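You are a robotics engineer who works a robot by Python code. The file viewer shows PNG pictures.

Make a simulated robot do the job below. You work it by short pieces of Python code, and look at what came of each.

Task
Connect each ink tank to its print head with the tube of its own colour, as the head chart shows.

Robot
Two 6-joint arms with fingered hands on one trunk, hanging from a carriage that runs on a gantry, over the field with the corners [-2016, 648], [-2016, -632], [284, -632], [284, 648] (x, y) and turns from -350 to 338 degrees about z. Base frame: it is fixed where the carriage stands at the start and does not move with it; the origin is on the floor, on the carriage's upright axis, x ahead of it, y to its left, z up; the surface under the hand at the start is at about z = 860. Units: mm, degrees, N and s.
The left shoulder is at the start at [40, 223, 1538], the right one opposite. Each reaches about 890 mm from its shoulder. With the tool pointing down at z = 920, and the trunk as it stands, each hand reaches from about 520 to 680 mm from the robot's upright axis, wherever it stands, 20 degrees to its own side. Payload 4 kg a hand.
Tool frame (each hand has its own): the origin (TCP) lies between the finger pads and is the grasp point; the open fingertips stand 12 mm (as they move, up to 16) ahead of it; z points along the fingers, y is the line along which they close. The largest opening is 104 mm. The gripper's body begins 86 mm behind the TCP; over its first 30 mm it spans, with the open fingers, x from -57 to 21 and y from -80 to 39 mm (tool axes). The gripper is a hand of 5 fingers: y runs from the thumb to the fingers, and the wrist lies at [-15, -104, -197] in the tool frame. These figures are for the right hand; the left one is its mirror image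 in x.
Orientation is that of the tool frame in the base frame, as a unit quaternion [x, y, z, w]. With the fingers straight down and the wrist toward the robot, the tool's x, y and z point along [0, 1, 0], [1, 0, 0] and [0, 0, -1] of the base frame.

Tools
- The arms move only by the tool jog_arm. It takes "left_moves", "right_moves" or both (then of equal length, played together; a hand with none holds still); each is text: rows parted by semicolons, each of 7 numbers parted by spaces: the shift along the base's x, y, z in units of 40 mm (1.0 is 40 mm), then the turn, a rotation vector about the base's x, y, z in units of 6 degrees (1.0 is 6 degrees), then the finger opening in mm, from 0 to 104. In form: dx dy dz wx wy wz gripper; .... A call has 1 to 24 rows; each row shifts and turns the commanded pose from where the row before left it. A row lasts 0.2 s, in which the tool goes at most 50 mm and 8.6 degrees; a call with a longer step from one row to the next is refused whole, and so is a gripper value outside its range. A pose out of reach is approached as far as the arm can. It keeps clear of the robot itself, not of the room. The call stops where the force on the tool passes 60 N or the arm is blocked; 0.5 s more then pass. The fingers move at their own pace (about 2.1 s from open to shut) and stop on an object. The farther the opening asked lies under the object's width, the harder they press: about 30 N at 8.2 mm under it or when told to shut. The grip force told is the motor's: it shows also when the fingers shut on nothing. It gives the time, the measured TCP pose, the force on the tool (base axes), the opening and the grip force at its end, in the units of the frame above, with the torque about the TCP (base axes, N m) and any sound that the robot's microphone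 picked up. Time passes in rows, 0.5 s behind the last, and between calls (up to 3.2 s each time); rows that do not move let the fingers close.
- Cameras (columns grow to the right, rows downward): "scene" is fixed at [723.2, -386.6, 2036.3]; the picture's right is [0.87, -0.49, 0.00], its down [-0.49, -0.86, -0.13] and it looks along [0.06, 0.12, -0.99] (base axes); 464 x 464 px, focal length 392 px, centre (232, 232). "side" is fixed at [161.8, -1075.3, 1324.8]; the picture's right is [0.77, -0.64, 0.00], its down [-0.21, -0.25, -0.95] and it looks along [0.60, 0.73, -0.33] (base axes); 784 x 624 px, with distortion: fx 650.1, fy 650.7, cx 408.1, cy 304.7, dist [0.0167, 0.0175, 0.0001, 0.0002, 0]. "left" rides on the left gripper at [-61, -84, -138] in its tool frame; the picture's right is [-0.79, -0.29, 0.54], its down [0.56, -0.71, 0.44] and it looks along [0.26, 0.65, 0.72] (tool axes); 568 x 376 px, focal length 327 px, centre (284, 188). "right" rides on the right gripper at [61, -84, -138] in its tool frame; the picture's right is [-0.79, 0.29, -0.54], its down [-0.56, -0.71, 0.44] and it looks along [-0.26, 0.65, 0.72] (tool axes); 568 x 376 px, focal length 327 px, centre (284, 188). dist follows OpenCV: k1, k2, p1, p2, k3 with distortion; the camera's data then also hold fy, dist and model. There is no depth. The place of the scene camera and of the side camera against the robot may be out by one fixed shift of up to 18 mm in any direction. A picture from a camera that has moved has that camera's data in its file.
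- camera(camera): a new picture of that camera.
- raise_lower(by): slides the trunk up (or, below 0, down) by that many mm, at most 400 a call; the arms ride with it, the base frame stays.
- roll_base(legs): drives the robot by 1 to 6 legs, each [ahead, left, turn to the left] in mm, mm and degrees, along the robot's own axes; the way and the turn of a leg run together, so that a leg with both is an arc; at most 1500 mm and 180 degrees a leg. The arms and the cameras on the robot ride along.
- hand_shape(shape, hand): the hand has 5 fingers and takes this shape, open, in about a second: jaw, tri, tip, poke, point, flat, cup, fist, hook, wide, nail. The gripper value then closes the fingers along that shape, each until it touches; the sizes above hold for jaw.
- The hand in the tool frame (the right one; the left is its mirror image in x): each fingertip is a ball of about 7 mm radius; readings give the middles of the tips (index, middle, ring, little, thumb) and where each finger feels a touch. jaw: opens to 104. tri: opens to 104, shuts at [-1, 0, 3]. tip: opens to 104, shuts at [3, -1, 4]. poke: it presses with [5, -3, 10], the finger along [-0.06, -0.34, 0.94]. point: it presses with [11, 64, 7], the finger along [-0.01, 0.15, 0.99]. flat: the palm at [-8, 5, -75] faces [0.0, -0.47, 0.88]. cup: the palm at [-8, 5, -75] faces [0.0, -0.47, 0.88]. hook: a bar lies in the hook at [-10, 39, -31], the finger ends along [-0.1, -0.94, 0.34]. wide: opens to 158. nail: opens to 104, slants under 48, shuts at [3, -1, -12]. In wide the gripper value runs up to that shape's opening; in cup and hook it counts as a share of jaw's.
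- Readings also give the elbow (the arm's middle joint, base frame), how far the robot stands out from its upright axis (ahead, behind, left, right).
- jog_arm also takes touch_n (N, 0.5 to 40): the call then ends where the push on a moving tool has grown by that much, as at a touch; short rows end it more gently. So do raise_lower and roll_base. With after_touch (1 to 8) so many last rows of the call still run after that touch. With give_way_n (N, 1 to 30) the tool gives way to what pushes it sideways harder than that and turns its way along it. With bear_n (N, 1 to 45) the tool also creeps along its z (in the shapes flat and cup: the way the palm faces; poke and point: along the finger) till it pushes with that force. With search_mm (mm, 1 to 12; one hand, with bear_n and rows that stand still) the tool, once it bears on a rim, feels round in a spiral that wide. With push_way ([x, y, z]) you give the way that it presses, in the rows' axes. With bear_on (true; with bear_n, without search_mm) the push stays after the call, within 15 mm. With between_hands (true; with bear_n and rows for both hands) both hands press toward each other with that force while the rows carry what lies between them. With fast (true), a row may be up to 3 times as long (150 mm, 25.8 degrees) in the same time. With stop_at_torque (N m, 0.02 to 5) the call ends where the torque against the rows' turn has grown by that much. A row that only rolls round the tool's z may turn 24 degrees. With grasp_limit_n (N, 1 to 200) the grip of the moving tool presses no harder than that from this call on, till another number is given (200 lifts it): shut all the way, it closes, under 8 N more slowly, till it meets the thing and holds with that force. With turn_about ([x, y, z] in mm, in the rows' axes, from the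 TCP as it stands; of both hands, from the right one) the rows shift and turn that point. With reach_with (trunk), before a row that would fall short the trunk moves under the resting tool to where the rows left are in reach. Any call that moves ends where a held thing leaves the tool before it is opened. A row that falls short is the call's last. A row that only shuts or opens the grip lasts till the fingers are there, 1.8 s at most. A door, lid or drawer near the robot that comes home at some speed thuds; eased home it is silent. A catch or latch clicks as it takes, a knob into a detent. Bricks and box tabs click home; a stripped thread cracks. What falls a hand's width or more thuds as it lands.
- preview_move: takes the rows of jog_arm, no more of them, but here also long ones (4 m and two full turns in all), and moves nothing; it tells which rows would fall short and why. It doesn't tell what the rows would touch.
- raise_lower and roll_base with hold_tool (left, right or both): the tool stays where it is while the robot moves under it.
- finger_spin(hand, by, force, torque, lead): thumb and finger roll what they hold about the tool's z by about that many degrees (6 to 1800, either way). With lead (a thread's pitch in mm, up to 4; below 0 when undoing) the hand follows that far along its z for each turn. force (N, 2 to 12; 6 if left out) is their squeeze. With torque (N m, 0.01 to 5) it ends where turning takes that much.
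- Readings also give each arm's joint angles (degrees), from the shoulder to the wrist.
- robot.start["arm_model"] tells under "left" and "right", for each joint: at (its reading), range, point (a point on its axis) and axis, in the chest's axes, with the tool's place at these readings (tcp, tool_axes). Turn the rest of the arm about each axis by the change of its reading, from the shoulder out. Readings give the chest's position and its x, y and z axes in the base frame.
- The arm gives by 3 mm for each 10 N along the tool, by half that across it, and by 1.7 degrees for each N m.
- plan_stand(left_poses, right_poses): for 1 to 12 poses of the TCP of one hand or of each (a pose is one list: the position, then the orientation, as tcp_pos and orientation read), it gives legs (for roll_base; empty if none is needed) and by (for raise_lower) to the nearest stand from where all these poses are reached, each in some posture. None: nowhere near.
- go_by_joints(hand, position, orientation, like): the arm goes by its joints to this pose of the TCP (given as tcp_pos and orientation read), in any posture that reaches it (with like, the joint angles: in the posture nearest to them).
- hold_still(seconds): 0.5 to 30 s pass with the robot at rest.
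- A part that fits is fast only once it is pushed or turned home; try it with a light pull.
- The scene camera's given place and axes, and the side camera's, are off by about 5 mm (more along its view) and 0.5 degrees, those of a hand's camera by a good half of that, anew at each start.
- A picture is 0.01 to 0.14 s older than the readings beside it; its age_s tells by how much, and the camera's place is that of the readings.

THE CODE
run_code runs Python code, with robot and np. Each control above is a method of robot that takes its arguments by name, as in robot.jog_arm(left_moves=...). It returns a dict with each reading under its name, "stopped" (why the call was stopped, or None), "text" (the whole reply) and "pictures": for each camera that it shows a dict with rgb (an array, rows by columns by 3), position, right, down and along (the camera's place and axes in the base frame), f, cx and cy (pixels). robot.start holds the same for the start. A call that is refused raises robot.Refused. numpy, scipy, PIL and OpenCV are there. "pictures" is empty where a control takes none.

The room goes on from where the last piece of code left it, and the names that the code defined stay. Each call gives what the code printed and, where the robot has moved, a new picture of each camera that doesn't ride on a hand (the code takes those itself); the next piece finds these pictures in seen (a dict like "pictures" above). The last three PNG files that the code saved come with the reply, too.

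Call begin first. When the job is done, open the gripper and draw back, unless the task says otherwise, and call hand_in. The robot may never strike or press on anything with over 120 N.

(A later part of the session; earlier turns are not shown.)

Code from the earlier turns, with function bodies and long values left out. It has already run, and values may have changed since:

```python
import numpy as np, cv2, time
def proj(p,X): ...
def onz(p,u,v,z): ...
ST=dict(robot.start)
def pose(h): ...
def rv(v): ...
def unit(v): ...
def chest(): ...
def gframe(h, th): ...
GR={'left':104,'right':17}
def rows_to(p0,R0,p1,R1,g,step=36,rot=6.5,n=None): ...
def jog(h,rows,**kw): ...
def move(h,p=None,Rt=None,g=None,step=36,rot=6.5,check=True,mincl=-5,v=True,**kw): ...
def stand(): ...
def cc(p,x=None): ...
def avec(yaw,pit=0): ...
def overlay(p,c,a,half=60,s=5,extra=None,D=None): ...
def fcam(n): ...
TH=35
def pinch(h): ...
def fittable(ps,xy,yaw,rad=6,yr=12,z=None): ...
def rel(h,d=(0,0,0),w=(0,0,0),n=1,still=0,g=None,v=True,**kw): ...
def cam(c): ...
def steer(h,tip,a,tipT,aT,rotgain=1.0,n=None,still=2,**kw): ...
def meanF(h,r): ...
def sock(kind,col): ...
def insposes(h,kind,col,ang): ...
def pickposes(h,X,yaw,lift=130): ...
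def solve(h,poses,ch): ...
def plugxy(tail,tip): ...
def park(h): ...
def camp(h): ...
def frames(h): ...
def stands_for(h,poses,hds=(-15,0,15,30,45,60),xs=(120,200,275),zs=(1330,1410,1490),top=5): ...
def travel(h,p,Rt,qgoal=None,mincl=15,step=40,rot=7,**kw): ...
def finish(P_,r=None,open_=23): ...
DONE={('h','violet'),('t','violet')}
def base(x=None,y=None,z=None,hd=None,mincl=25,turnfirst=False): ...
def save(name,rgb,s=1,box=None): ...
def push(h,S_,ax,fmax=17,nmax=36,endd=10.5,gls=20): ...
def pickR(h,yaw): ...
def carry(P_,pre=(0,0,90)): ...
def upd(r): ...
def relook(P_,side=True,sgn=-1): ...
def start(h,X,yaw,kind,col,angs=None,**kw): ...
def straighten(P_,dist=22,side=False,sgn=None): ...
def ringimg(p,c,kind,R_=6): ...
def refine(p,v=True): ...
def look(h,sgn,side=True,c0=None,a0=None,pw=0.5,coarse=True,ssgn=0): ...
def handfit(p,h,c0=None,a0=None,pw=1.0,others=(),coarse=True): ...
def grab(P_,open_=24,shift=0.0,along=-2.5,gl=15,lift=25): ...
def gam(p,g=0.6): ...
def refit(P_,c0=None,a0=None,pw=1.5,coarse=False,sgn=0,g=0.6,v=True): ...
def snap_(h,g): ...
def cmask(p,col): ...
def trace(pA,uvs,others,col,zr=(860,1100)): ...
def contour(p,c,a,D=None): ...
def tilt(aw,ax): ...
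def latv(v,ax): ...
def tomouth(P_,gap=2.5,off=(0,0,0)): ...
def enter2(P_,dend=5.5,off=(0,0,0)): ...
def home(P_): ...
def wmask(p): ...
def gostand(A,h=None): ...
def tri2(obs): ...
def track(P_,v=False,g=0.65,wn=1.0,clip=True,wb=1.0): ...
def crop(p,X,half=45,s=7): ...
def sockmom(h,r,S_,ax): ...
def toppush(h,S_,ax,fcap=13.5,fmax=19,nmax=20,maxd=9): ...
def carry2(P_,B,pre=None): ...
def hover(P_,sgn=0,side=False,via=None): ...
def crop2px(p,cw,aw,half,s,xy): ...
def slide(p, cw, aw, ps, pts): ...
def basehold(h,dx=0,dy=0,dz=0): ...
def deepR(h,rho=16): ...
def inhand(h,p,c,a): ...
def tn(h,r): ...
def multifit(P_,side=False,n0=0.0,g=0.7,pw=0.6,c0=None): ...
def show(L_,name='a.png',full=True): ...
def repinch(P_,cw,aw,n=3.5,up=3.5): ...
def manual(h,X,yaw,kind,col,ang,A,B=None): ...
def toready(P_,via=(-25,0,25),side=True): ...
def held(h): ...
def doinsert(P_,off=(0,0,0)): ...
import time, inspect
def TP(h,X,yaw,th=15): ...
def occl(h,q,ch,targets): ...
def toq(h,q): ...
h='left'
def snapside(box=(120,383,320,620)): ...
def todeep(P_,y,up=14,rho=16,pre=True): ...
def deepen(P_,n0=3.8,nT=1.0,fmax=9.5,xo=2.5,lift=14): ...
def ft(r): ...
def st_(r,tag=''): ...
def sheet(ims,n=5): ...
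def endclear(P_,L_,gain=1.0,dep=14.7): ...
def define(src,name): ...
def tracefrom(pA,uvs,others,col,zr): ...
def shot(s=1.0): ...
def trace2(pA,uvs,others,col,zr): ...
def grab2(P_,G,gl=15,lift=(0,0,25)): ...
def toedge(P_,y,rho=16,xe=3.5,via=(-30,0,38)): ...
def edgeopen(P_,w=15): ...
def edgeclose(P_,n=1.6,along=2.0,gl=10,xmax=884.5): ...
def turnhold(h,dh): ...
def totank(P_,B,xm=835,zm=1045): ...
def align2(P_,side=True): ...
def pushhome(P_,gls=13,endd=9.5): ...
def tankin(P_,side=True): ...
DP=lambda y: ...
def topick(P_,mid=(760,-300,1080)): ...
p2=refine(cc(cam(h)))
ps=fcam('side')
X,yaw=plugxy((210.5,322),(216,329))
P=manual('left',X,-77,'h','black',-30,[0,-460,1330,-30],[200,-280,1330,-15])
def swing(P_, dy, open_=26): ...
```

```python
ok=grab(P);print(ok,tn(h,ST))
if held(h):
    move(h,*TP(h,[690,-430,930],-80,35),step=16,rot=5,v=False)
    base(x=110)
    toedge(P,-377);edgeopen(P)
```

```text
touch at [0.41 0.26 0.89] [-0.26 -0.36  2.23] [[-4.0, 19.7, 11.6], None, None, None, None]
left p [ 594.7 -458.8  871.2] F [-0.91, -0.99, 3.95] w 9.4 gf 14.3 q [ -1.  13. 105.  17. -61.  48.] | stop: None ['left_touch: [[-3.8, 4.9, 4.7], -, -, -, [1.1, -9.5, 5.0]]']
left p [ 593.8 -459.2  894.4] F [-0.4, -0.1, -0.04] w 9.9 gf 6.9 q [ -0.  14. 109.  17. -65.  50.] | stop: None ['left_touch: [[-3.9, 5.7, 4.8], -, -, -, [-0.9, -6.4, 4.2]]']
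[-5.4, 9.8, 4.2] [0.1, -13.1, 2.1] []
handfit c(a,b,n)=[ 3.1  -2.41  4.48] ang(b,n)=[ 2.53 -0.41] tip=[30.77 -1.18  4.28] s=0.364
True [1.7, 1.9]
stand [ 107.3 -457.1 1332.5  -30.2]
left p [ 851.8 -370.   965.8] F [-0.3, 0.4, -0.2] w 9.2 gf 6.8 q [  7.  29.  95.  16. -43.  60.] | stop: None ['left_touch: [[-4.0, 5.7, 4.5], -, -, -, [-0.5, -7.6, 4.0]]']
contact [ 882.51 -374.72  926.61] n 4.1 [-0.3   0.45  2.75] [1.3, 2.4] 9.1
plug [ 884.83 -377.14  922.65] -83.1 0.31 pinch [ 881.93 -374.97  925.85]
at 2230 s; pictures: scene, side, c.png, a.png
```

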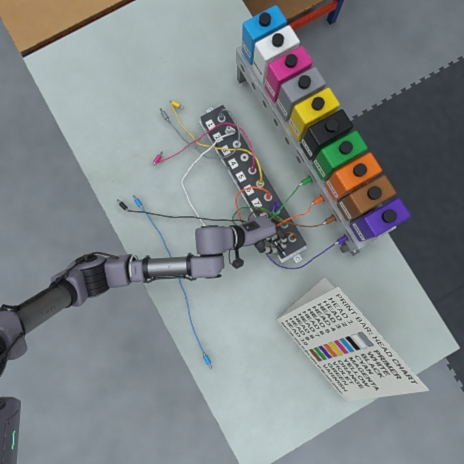

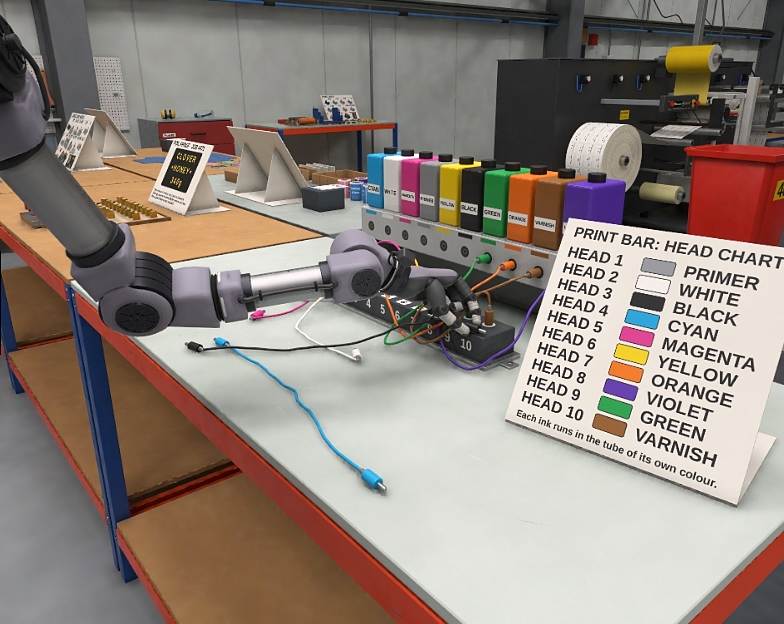

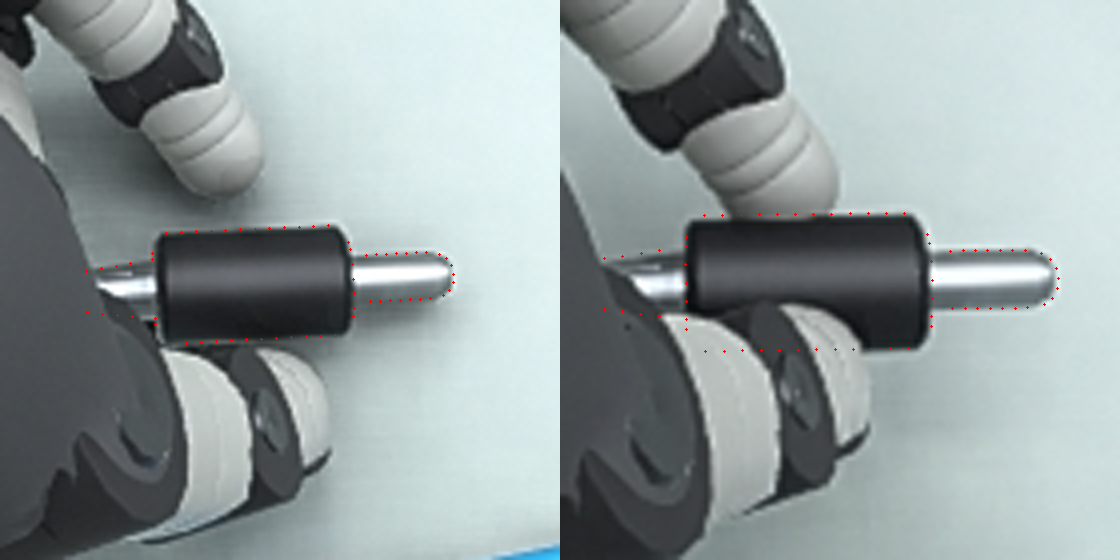

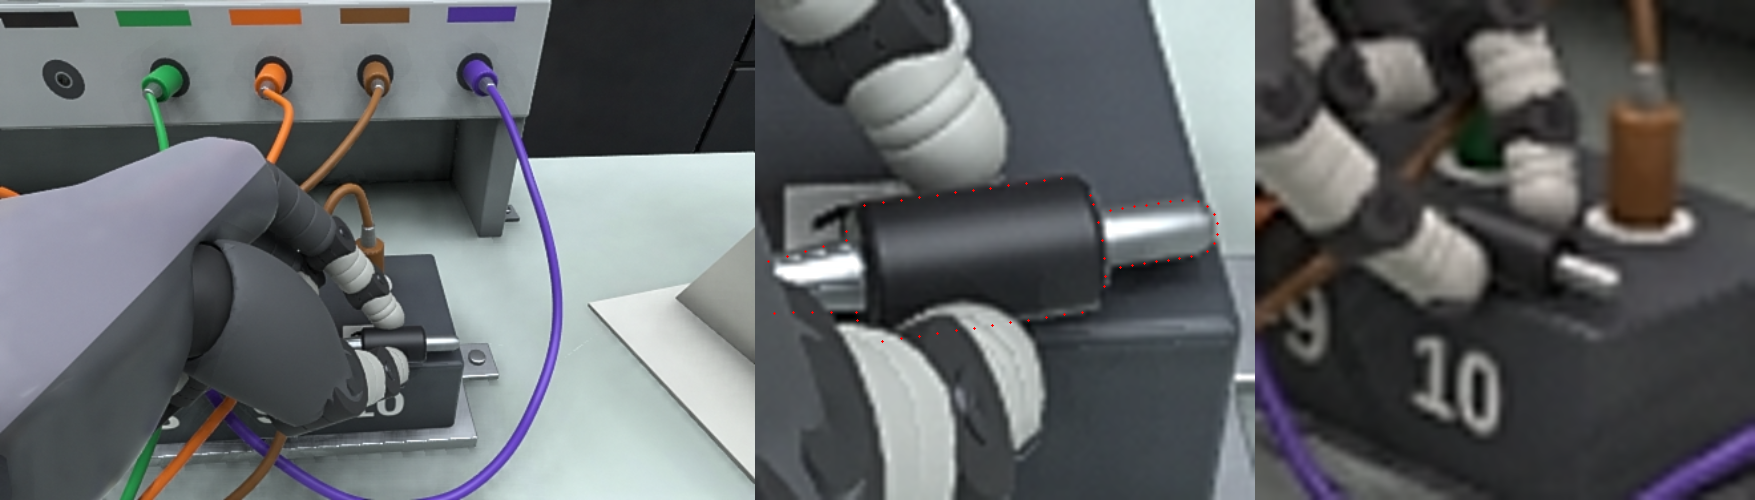

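```python
def tohead(P_,B,zc=1045):
    h=P_['h'];IP=insposes(h,'h',P_['col'],P_['ang'])
    p0=pose(h)[0];rel(h,(795-p0[0],0,1015-p0[2]),n=6,v=False)
    base(y=B[1])
    if abs(B[3]-stand()[3])>2: turnhold(h,B[3]-stand()[3])
    basehold(h,dx=B[0]-stand()[0])
    p_=IP[0][0].copy();p_[2]=zc;p_[0]-=20;p_[1]-=30
    travel(h,p_,IP[0][1],solve(h,IP,chest())[1][0],step=18,rot=4.5);r=rel(h,still=2)
    if not held(h): raise Exception('lost plug?')
    L_=multifit(P_,side=True,n0=2.7);show(L_);print(tn(h,r),L_['aw']);return L_
ok=edgeclose(P,along=2.0)
if ok: L=tohead(P,[200,-280,1330,-15])
```

```text
at [1.12 0.19 0.9 ] [-0.95  0.68  2.01]
left p [ 862.5 -370.3  959.4] F [0.27, -0.26, 0.04] w 7.0 gf 10.0 q [  9.  28.  92.  15. -42.  59.] | stop: None ['left_touch: [[-4.5, 4.4, 5.5], -, -, -, [1.5, -7.1, 3.5]]']
[1.8, 2.6] [  0.2 -10.2   0.3  -3.2  11.9   2.9]
stand [ 105.7 -279.  1332.3  -29.9]
None stand [ 106.2 -273.7 1332.3  -14.9] [ 795.  -190.3 1015. ]
None
stand [ 204.4 -279.6 1331.1  -14.9] [ 793.6 -192.6 1014.2]
left p [ 823.2  -78.1 1044.7] F [1.6, 0.4, -0.8] w 6.9 gf 9.4 q [  1.  11. 122.   1. -50. -46.] | stop: None ['left_touch: [[-4.2, 5.1, 4.8], -, -, -, [1.9, -6.1, 3.7]]']
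left p [ 823.6  -78.2 1044.9] F [0.1, 0.03, -0.15] w 6.5 gf 9.5 q [  1.  11. 122.   1. -50. -46.] | stop: None ['left_touch: [[-3.9, 4.8, 4.5], -, -, -, [2.2, -5.4, 3.5]]']
alts(n,tilt,s) [(np.float64(6.1), np.float64(2.3), np.float64(0.532)), (np.float64(6.1), np.float64(2.2), np.float64(0.532)), (np.float64(5.7), np.float64(2.3), np.float64(0.531)), (np.float64(6.2), np.float64(0.3), np.float64(0.529))]
inhand [ 2.31 -1.51  6.07] [5.62 2.25]
[1.4, 3.2] [-0.01  0.1  -0.99]
at 2252 s; pictures: scene, side, b.png, a.png
```

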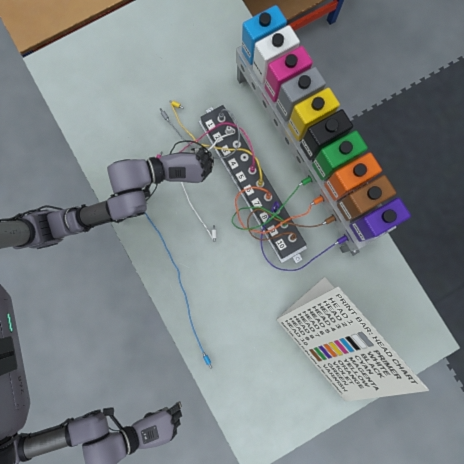

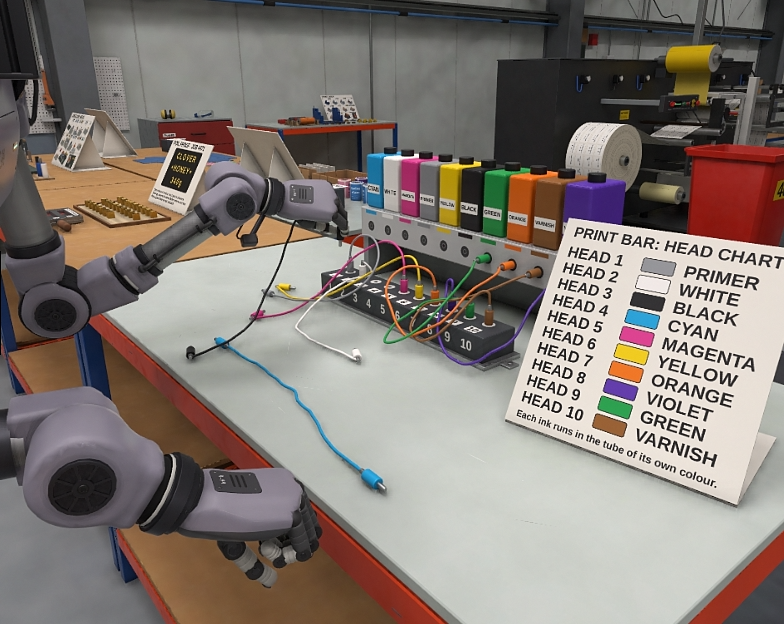

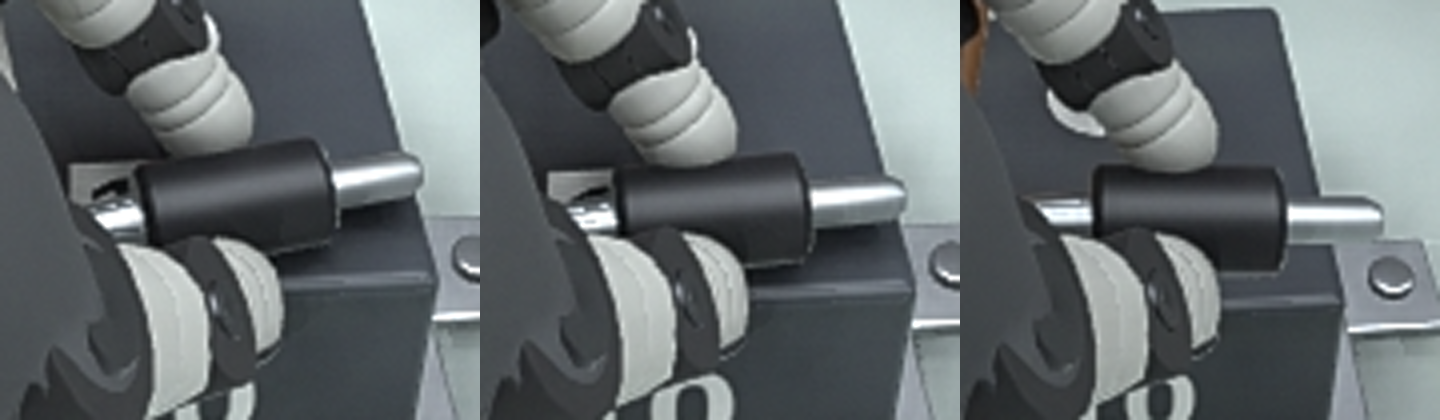

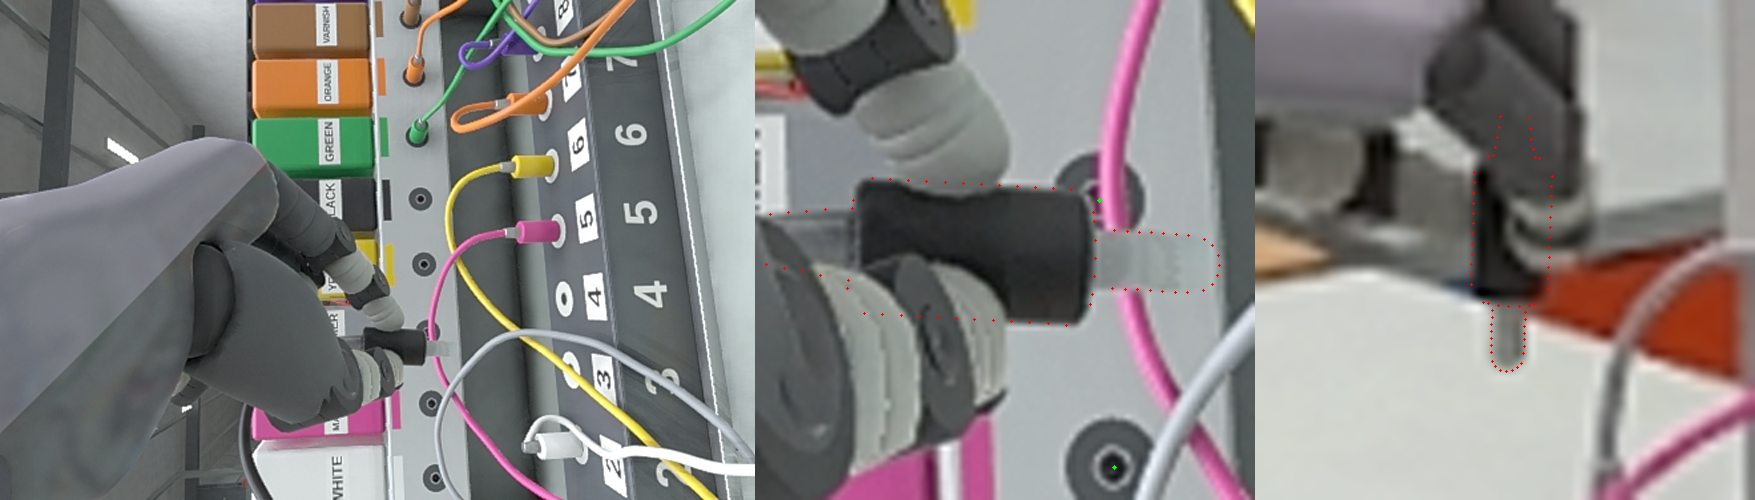

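```python
def curvetri(pA,uvA,pB_,uvB,zr=(860,1080)):
    uvB=np.array(uvB,float);t=np.linspace(0,len(uvB)-1,400);C=np.c_[np.interp(t,np.arange(len(uvB)),uvB[:,0]),np.interp(t,np.arange(len(uvB)),uvB[:,1])];out=[]
    for u,v in uvA:
        zs=np.arange(*zr,0.5);Xs=np.array([onz(pA,u,v,z) for z in zs]);q=proj(pB_,Xs);d=np.linalg.norm(q[:,None]-C[None],axis=2).min(1)
        loc=[i for i in range(1,len(d)-1) if d[i]<=d[i-1] and d[i]<=d[i+1] and d[i]<1.5];print((u,v),[Xs[i].round() for i in loc]);
sg=np.array([(542,160),(545,115),(575,75),(610,66),(645,85),(665,125),(670,170),(660,210),(640,245),(590,297),(520,340),(460,360),(400,362)])/4.5+[230,220]
curvetri(p2,np.array([(680,245),(760,230),(810,245),(850,275),(885,305),(899,360),(893,420),(870,490),(838,555)])/2,ps,sg)
```

```text
(np.float64(340.0), np.float64(122.5)) [array([981.,  12., 970.]), array([ 948.,   14., 1000.])]
(np.float64(380.0), np.float64(115.0)) [array([ 947.,  -22., 1000.])]
(np.float64(405.0), np.float64(122.5)) [array([939., -42., 992.]), array([ 916.,  -34., 1014.])]
(np.float64(425.0), np.float64(137.5)) [array([932., -58., 974.]), array([ 895.,  -43., 1016.])]
(np.float64(442.5), np.float64(152.5)) [array([920., -71., 963.]), array([ 881.,  -51., 1012.])]
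(np.float64(449.5), np.float64(180.0)) [array([903., -74., 942.]), array([868., -53., 994.])]
(np.float64(446.5), np.float64(210.0)) [array([883., -67., 923.])]
(np.float64(435.0), np.float64(245.0)) [array([859., -50., 904.])]
(np.float64(419.0), np.float64(277.5)) [array([836., -29., 892.])]
at 2252 s; pictures: none, as the robot has not moved
```

```python
S_,ax_=sock('h','black');ims=[]
steer(h,L['tip'],L['aw'],np.array([860,-42,950.]),ax_,rotgain=0.7,v=False);shot()
L=multifit(P,side=True,n0=4);print(L['tip'],L['aw'])
steer(h,L['tip'],L['aw'],np.array([900,-40,945.]),ax_,rotgain=0.0,v=False);shot()
rel(h,(28,-3,-2),n=5,still=2);shot();print(tn(h,ST),ft(ST))
L=multifit(P,side=True,n0=4);print(L['tip']-S_,L['aw']);show(L)
save('b.png',sheet(ims,3))
```

```text
alts(n,tilt,s) [(np.float64(6.4), np.float64(-0.7), np.float64(0.608)), (np.float64(6.3), np.float64(-0.7), np.float64(0.608)), (np.float64(6.3), np.float64(-0.6), np.float64(0.608)), (np.float64(6.4), np.float64(-0.7), np.float64(0.608))]
inhand [ 2.3  -1.76  6.35] [ 7.08 -0.69]
[857.18 -41.51 952.06] [-0.06  0.03 -1.  ]
left p [923.8 -45.8 976.7] F [0.53, -0.14, -0.39] w 7.5 gf 9.8 q [ 11.  17.  94.  11. -31. -47.] | stop: None ['left_touch: [[-4.5, 4.8, 5.2], -, -, -, [0.6, -6.1, 3.7]]']
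[1.6, 2.4] [  0.2 -10.2   0.3  -2.7  11.3   1.8]
alts(n,tilt,s) [(np.float64(6.3), np.float64(1.7), np.float64(0.491)), (np.float64(6.2), np.float64(1.9), np.float64(0.491)), (np.float64(6.3), np.float64(1.9), np.float64(0.491)), (np.float64(6.2), np.float64(2.0), np.float64(0.491))]
inhand [ 2.52 -1.3   6.27] [3.89 1.71]
[-1.93  4.81 25.85] [ 0.  0. -1.]
at 2258 s; pictures: scene, side, a.png, b.png
```

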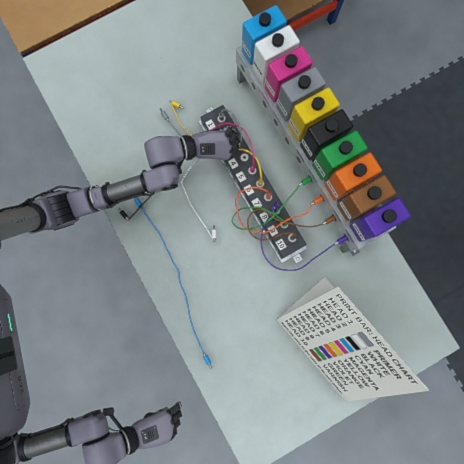

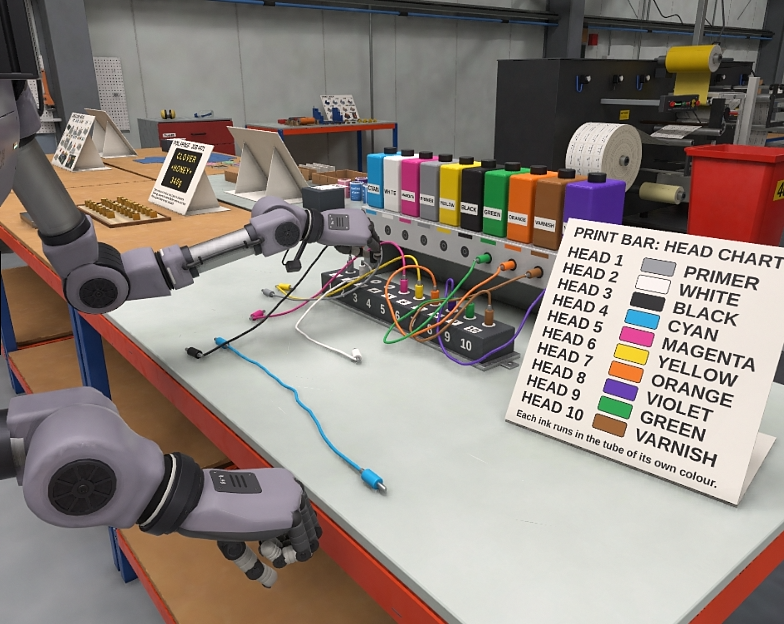

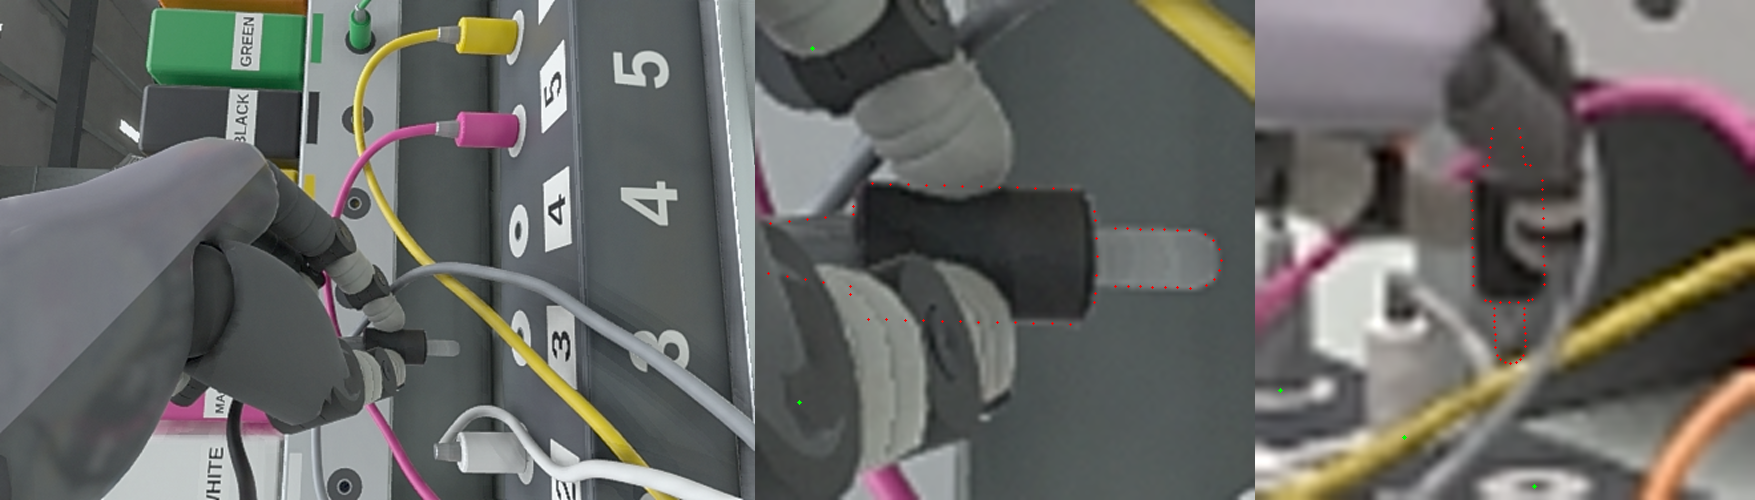

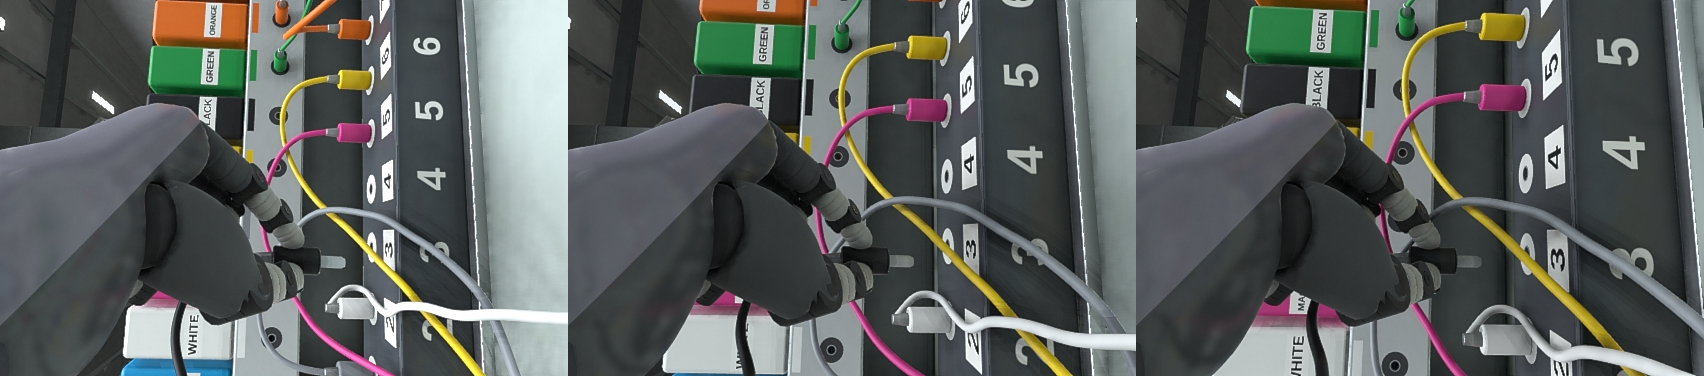

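```python
AVOID=['yellow','magenta']
def avoidmask(p):
    m=np.ones(p['rgb'].shape[:2],np.float32)
    for c in AVOID: m*=1-cv2.dilate((cmask(p,c)>0.35).astype(np.float32),np.ones((5,5),np.uint8))
    return m
define(inspect.getsource(track).replace("p['mask']=mkmask(h)","p['mask']=mkmask(h)*avoidmask(p)"),'track')
define(inspect.getsource(multifit).replace("p['mask']=mkmask(h)","p['mask']=mkmask(h)*avoidmask(p)").replace("ps.update(sgn=0,k=30,wt=0.6)","ps.update(sgn=0,k=30,wt=0.6);ps['mask']=avoidmask(ps)"),'multifit')
steer(h,L['tip'],L['aw'],S_-ax_*15,ax_,rotgain=0.0,v=False)
L=multifit(P,side=True,n0=5);print(L['tip']-S_,L['aw'])
steer(h,L['tip'],L['aw'],S_-ax_*5,ax_,rotgain=0.0,v=False)
L=multifit(P,side=True,n0=5);print(L['tip']-S_,L['aw'],tn(h,ST),meanF(h,ST));show(L)
```

```text
alts(n,tilt,s) [(np.float64(6.6), np.float64(1.4), np.float64(0.377)), (np.float64(6.6), np.float64(1.3), np.float64(0.377)), (np.float64(6.6), np.float64(1.3), np.float64(0.377)), (np.float64(6.9), np.float64(-6.1), np.float64(0.346))]
inhand [ 2.49 -1.42  6.57] [4.33 1.38]
[ 1.22  0.23 15.82] [-0.01  0.01 -1.  ]
alts(n,tilt,s) [(np.float64(7.3), np.float64(2.0), np.float64(0.265)), (np.float64(7.3), np.float64(2.0), np.float64(0.264)), (np.float64(7.3), np.float64(2.0), np.float64(0.264)), (np.float64(8.6), np.float64(18.3), np.float64(0.25))]
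inhand [ 2.57 -1.83  7.27] [5.21 1.96]
[-0.85  1.57  4.75] [-0.01  0.02 -1.  ] [1.8, 3.6] [-0.64 -0.57 -0.05]
at 2260 s; pictures: scene, side, a.png
```

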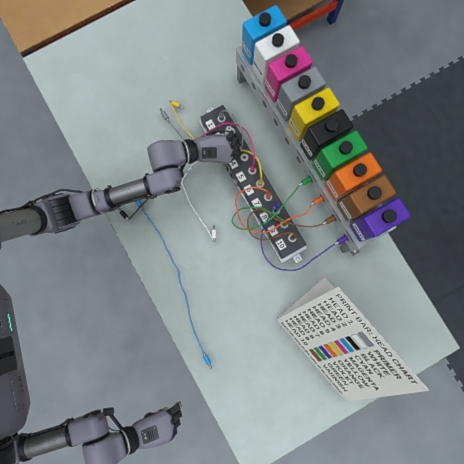

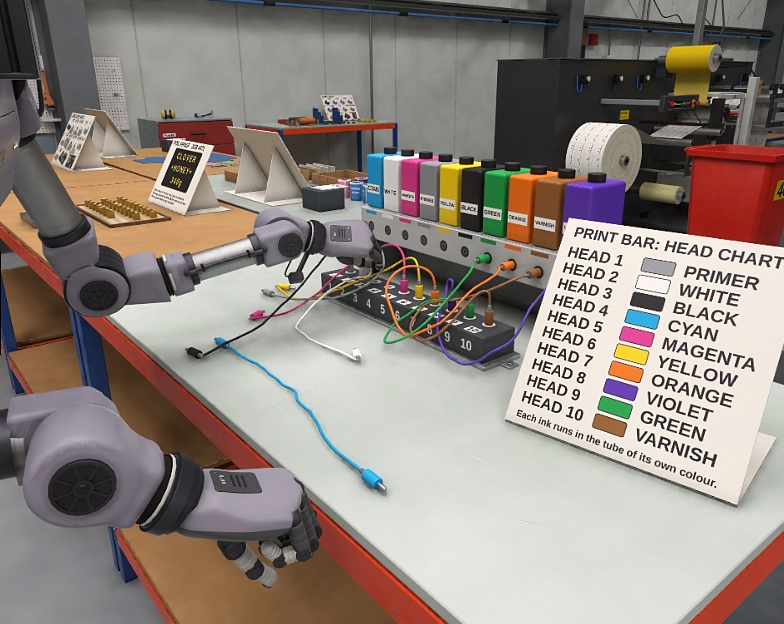

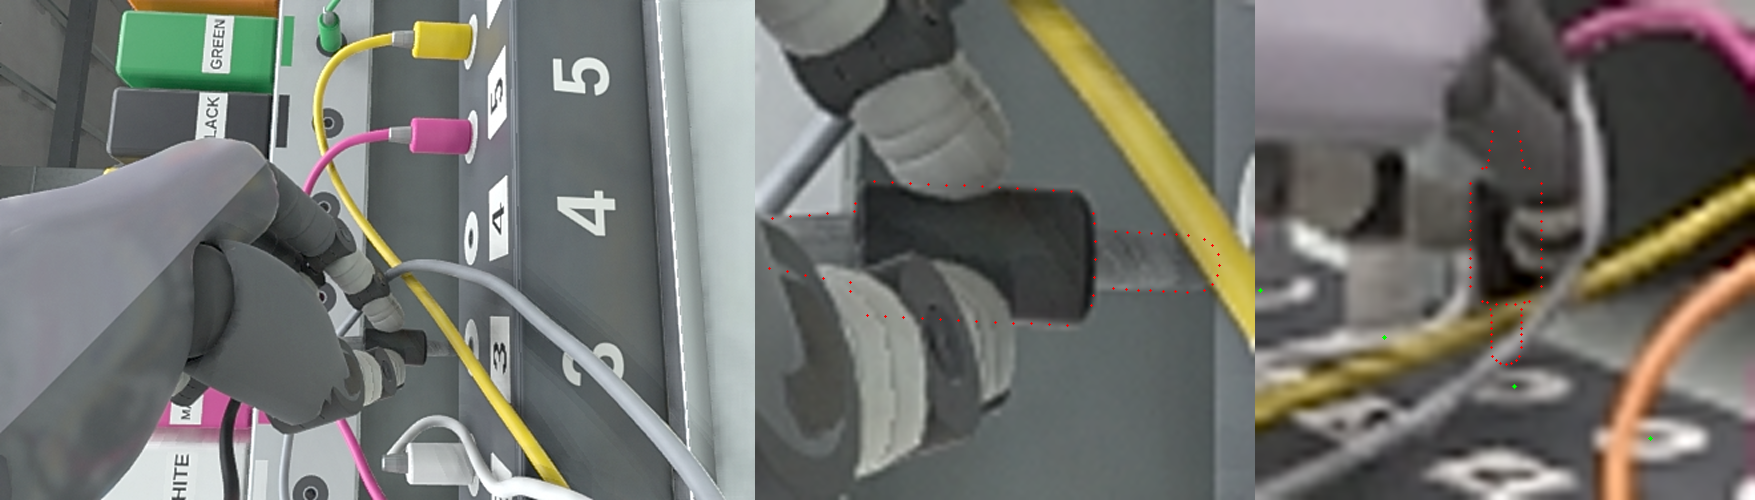

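```python
A_,N_=gframe(h,TH);B_=np.c_[A_,np.cross(N_,A_),N_]
c=pinch(h)+B_@np.array([2.45,-1.2,5.6]);a=unit(A_+np.radians(4.5)*B_[:,1]+np.radians(1.5)*N_);P['c'],P['a']=c,a;P['ref']=(c,a)
L=tomouth(P);print(inhand(h,L['p'],L['c'],L['a']))
ok=enter2(P,dend=7.0);print(ft(ST),tn(h,ST));show(P['L'])
```

```text
mouth: ball off [ 0.02 -0.17  0.  ] gap 1.8 axis [-0.    0.02 -1.  ] tilt 1.4 s 0.21
(array([ 2.34, -1.04,  5.92]), array([5.23, 2.03]))
[-0.9 0.5 l[ 0.1 -0. ] t1] [-0.0 0.4 l[0.1 0. ] t1] [0.9 0.3 l[-0.2  0.2] t1] [2.7 1.2 l[ 0.  -0.1] t0] [3.6 1.4 l[-0.3 -0.2] t1] [4.1 2.4 l[ 0.1 -0.7] t2] [5.3 3.5 l[-0.3 -0.6] t2] [5.9 4.1 l[-0.5 -1. ] t1] [6.5 4.6 l[-0.6 -0.8] t0] entered ball [-0.03 -0.41 -3.38] axis [-0. -0. -1.] [-0.65 -0.81  4.56]
[  0.2 -10.2   0.3  -3.3  11.4   1.8] [1.5, 4.3]
at 2276 s; pictures: scene, side, b.png, a.png
```

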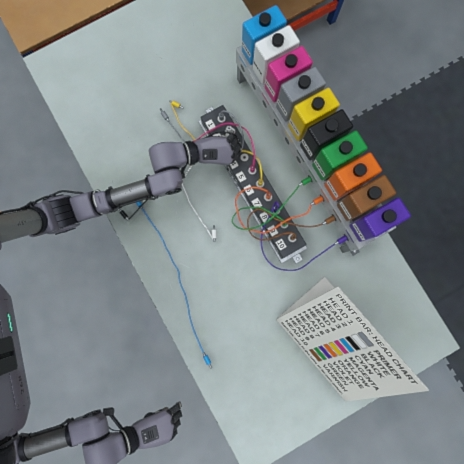

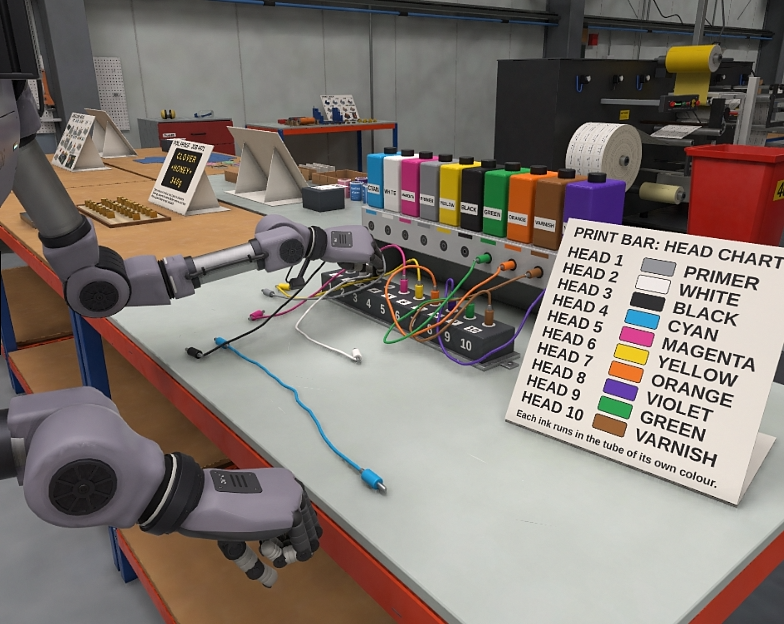

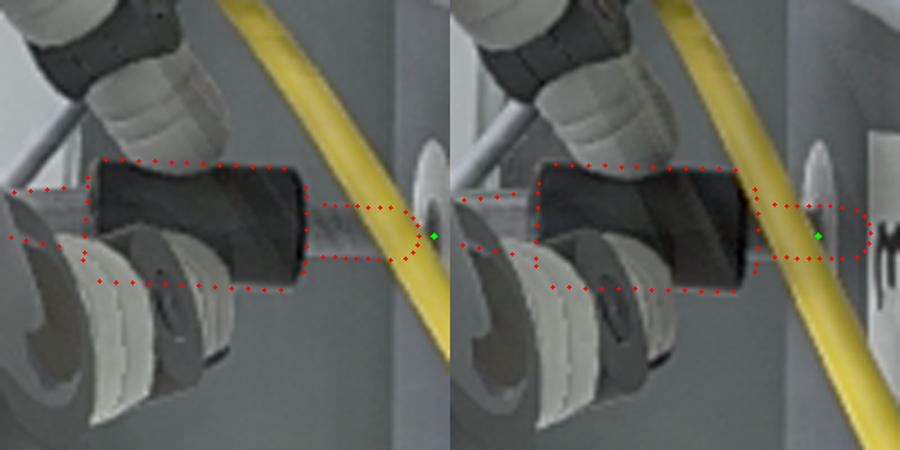

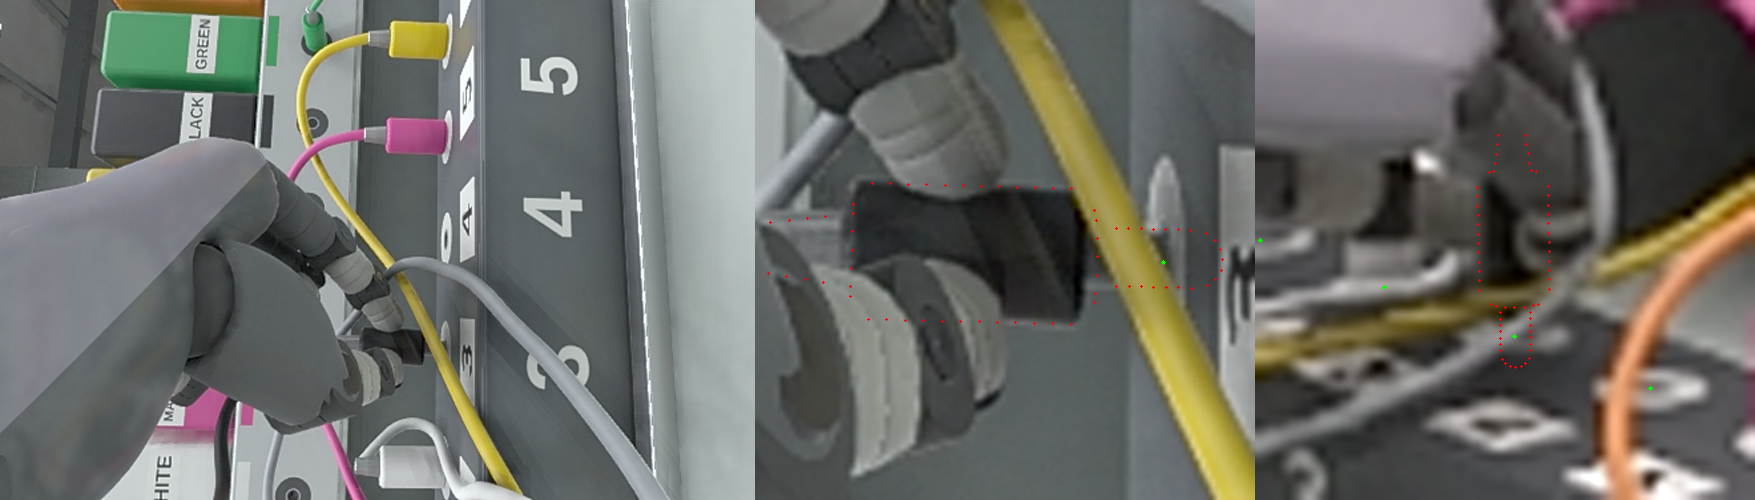

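```python
VERB=True
snap,r,PS=push(h,S_,ax_,gls=13,fmax=18,endd=10.5);print(snap,ft(r))
save('a.png',sheet([cv2.resize(gam(p,.6)['rgb'][215:300,250:350],None,fx=3,fy=3,interpolation=cv2.INTER_CUBIC) for p in PS[::max(1,len(PS)//7)][:9]+[PS[-1]]]))
```

```text
[21.5 3.5N e(0.0,-4.3) F(-0.7,-1.7) u(0.05,-0.00) w6.7 g14 s2.4]
[21.0 4.5N e(0.5,-4.5) F(-1.0,-1.8) u(-0.01,-0.04) w6.7 g13 s2.4]
[20.3 5.5N e(1.8,-6.4) F(-1.3,-1.4) u(0.02,0.05) w6.7 g13 s2.4]
[19.5 7.1N e(1.0,-5.3) F(-0.6,-2.9) u(0.05,-0.07) w6.5 g15 s3.0]
[19.2 7.5N e(2.2,-6.5) F(-1.6,-2.6) u(0.06,0.01) w5.7 g16 s3.8]
[18.7 8.5N e(1.8,-6.0) F(-2.6,-2.4) u(0.02,-0.03) w5.7 g16 s3.8]
[18.0 9.5N e(1.9,-6.3) F(-2.2,-2.3) u(0.05,-0.00) w5.7 g17 s3.7]
[18.0 9.5N e(2.0,-6.4) F(-2.4,-2.4) u(0.06,0.02) w5.1 g18 s3.7]
[17.5 9.9N e(1.9,-5.7) F(-3.7,-2.7) u(0.03,0.02) w5.1 g18 s3.6]
[17.4 10.1N e(2.3,-5.6) F(-4.0,-2.8) u(0.01,0.01) w5.1 g19 s3.6]
[17.3 9.8N e(2.8,-6.9) F(-3.7,-2.6) u(0.02,0.03) w4.6 g18 s3.6]
[17.0 11.1N e(3.2,-7.0) F(-3.3,-3.5) u(0.03,-0.02) w4.6 g18 s3.6]
[16.7 11.1N e(3.4,-7.1) F(-3.7,-3.1) u(0.06,0.05) w4.6 g20 s4.2]
[16.6 11.5N e(3.9,-7.1) F(-4.6,-4.5) u(0.03,-0.03) w4.6 g20 s5.1]
[16.0 12.4N e(2.9,-6.4) F(-4.2,-4.1) u(0.08,0.02) w4.6 g20 s6.7]
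[16.0 11.8N e(3.4,-6.5) F(-6.1,-3.7) u(0.01,-0.02) w4.0 g21 s5.3]
[13.6 9.4N e(3.6,-6.4) F(-6.3,-4.5) u(0.06,0.03) w4.0 g20 s5.3 ['heard: snap']]
True [  0.7 -11.2   1.2  -6.3   7.5   3.4]
at 2292 s; pictures: scene, side, a.png
```

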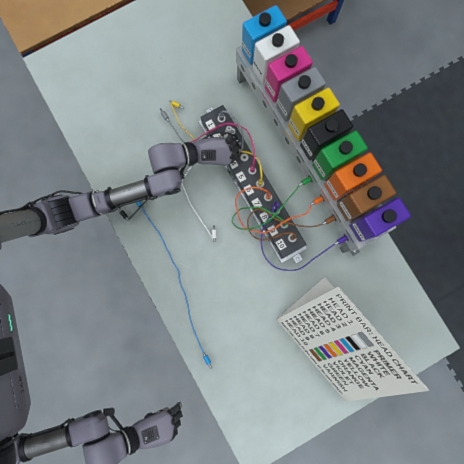

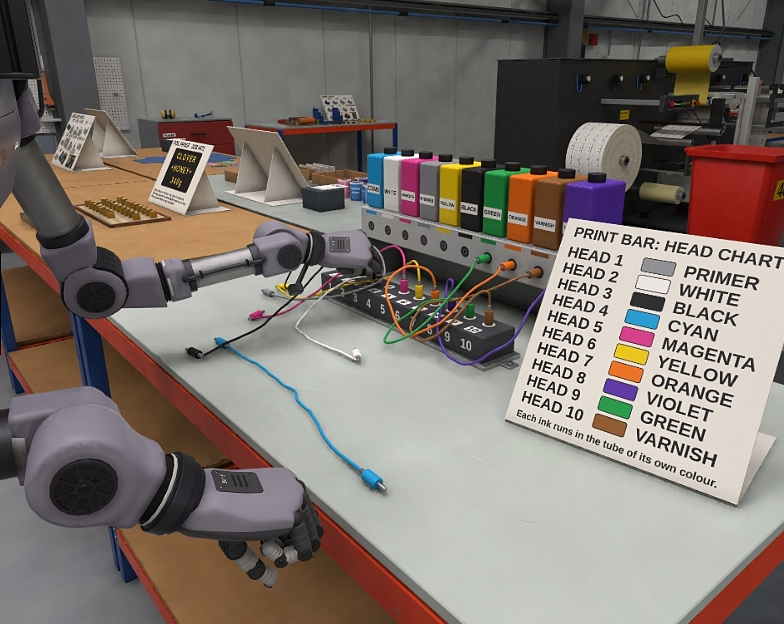

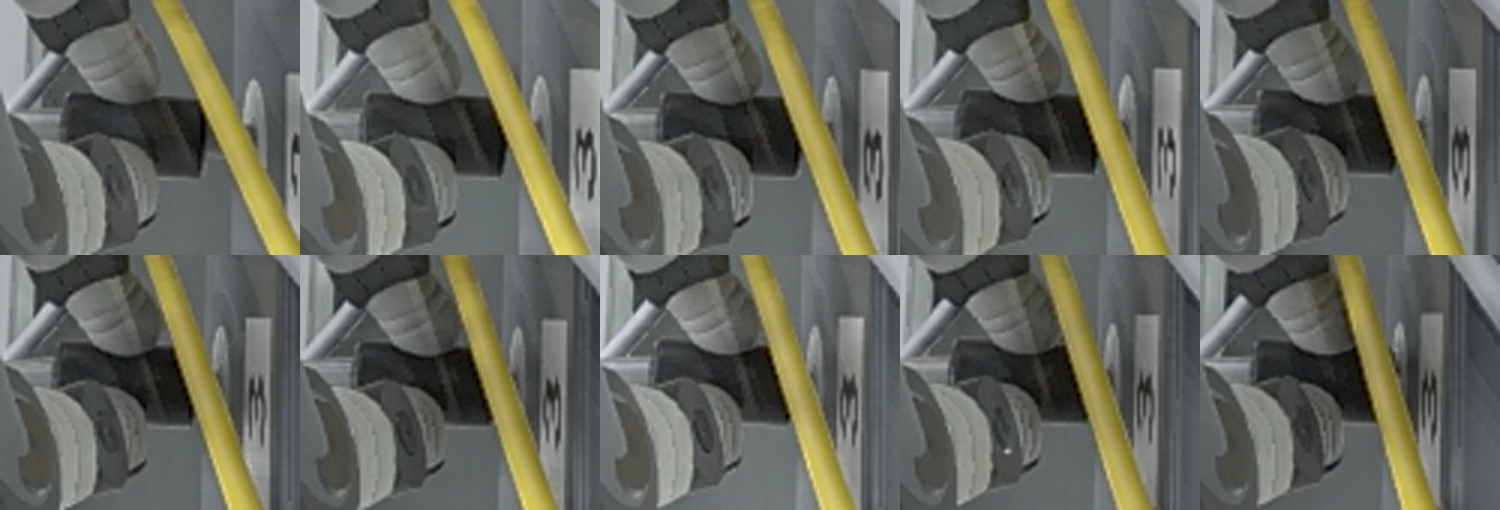

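```python
VERB=False
g,cw,aw=finish(P,r);print(g);ims=[]
nw,td=frames(h);rel(h,-nw*30+[0,0,8],n=4,still=1);shot()
rel(h,-nw*25+[-30,-15,20],n=4,still=2);shot()
save('a.png',np.hstack([cv2.resize(P['imF'],(376,376))]+ims),1.2)
```

```text
pressed [-3.24 -8.27 12.68] []
unloaded [-4.47 -6.27  2.5 ]
gap,tilt,off [-2.12 -2.96  1.41  0.22  0.16] s 0.35
-2.122528385528175
left p [888.1 -66.  945.1] F [1.0, 0.0, -0.3] w 19.4 gf 0.1 q [  5.  12.  97.   6. -28. -46.] | stop: None []
left p [834.3 -92.7 966.2] F [-0.26, -0.14, -0.06] w 23.6 gf 0.1 q [ -2.   7. 109.   1. -34. -46.] | stop: None []
at 2305 s; pictures: scene, side, a.png
```

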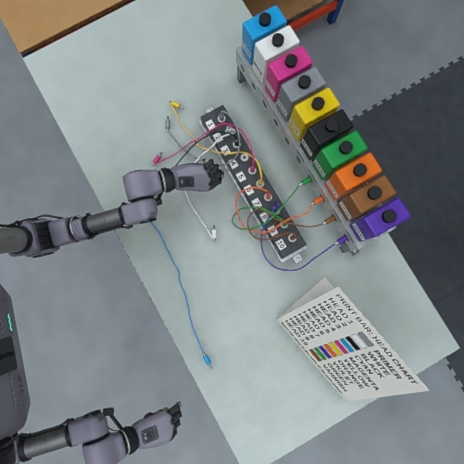

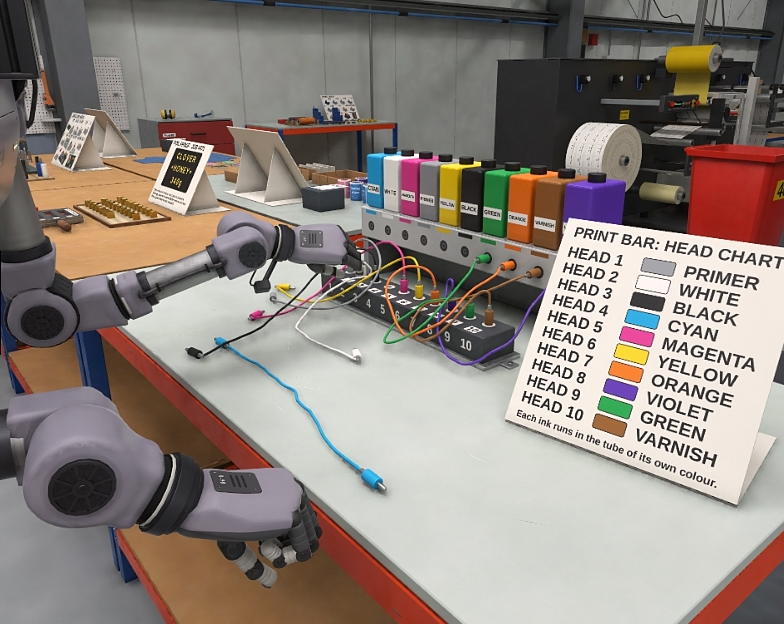

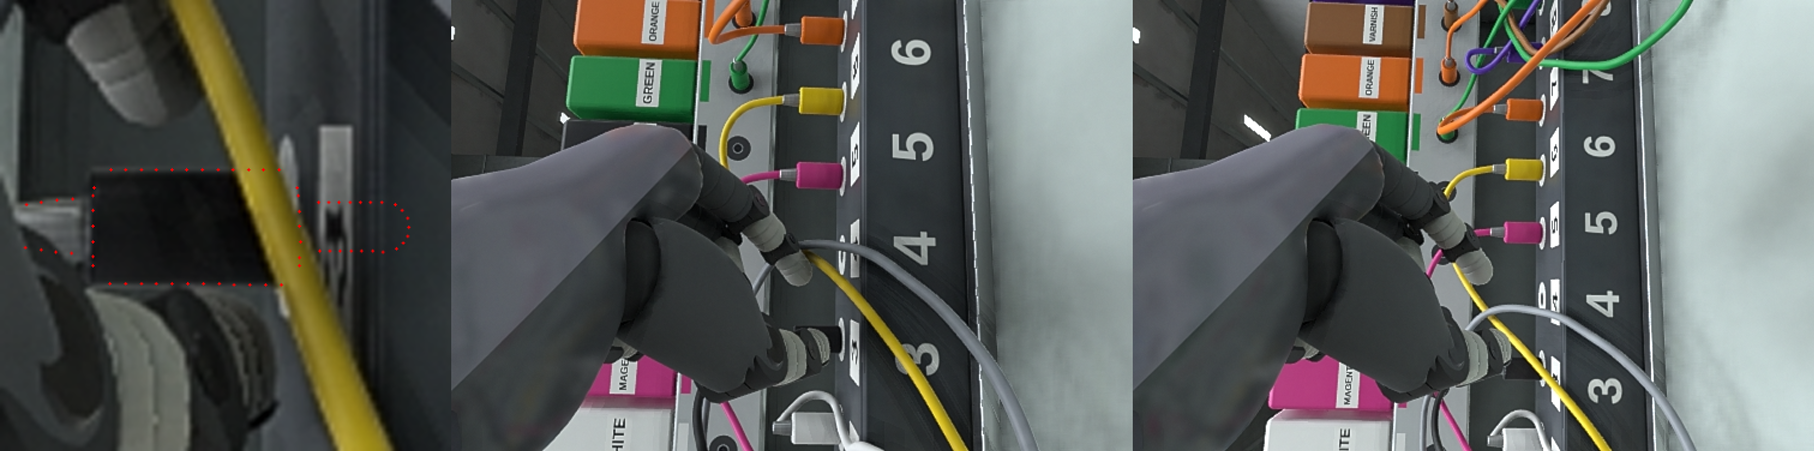

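```python
DONE.add(('h','black'))
rel(h,(-50,-30,70),n=5)
X,yaw=plugxy((206,358.5),(209.5,367));print(X,yaw)
res=stands_for(h,pickposes(h,X,-90),hds=(15,30,45,60),xs=(-120,-60,0,60),zs=(1330,1410),top=8)
pc=fcam('scene');save('a.png',cv2.resize(pc['rgb'][80:380,90:330],None,fx=4,fy=4,interpolation=cv2.INTER_CUBIC))
```

```text
left p [ 785.6 -122.6 1035.5] F [0.5, -1.2, -0.3] w 23.6 gf 0.1 q [ -4.  -3. 127.  -3. -49. -53.] | stop: None []
[ 546.69 -544.92  867.3 ] -96.25100425077079
65.0 [-120. -600. 1330.  -30.] [  4.  22.  96.  18. -56.  60.] [49, 14, 144] 31
65.0 [-120. -525. 1330.  -30.] [ 10.  10.  91.   7. -58.  57.] [49, 14, 144] 31
65.0 [-120. -600. 1410.  -30.] [  5.  18.  81.  17. -43.  54.] [49, 14, 144] 31
65.0 [-120. -525. 1410.  -30.] [ 11.   8.  76.   7. -44.  55.] [49, 14, 144] 31
65.0 [ -60. -525. 1330.  -30.] [  1.   6. 103.   3. -61.  59.] [49, 14, 144] 31
65.0 [ -60. -600. 1410.  -30.] [ -5.  16.  92.  12. -44.  59.] [49, 14, 144] 31
65.0 [ -60. -525. 1410.  -30.] [  1.   5.  88.   2. -46.  58.] [49, 14, 144] 31
65.0 [-120. -450. 1330.  -45.] [  1.  20.  97.   3. -57.  78.] [49, 14, 144] 31
at 2306 s; pictures: scene, side, a.png
```

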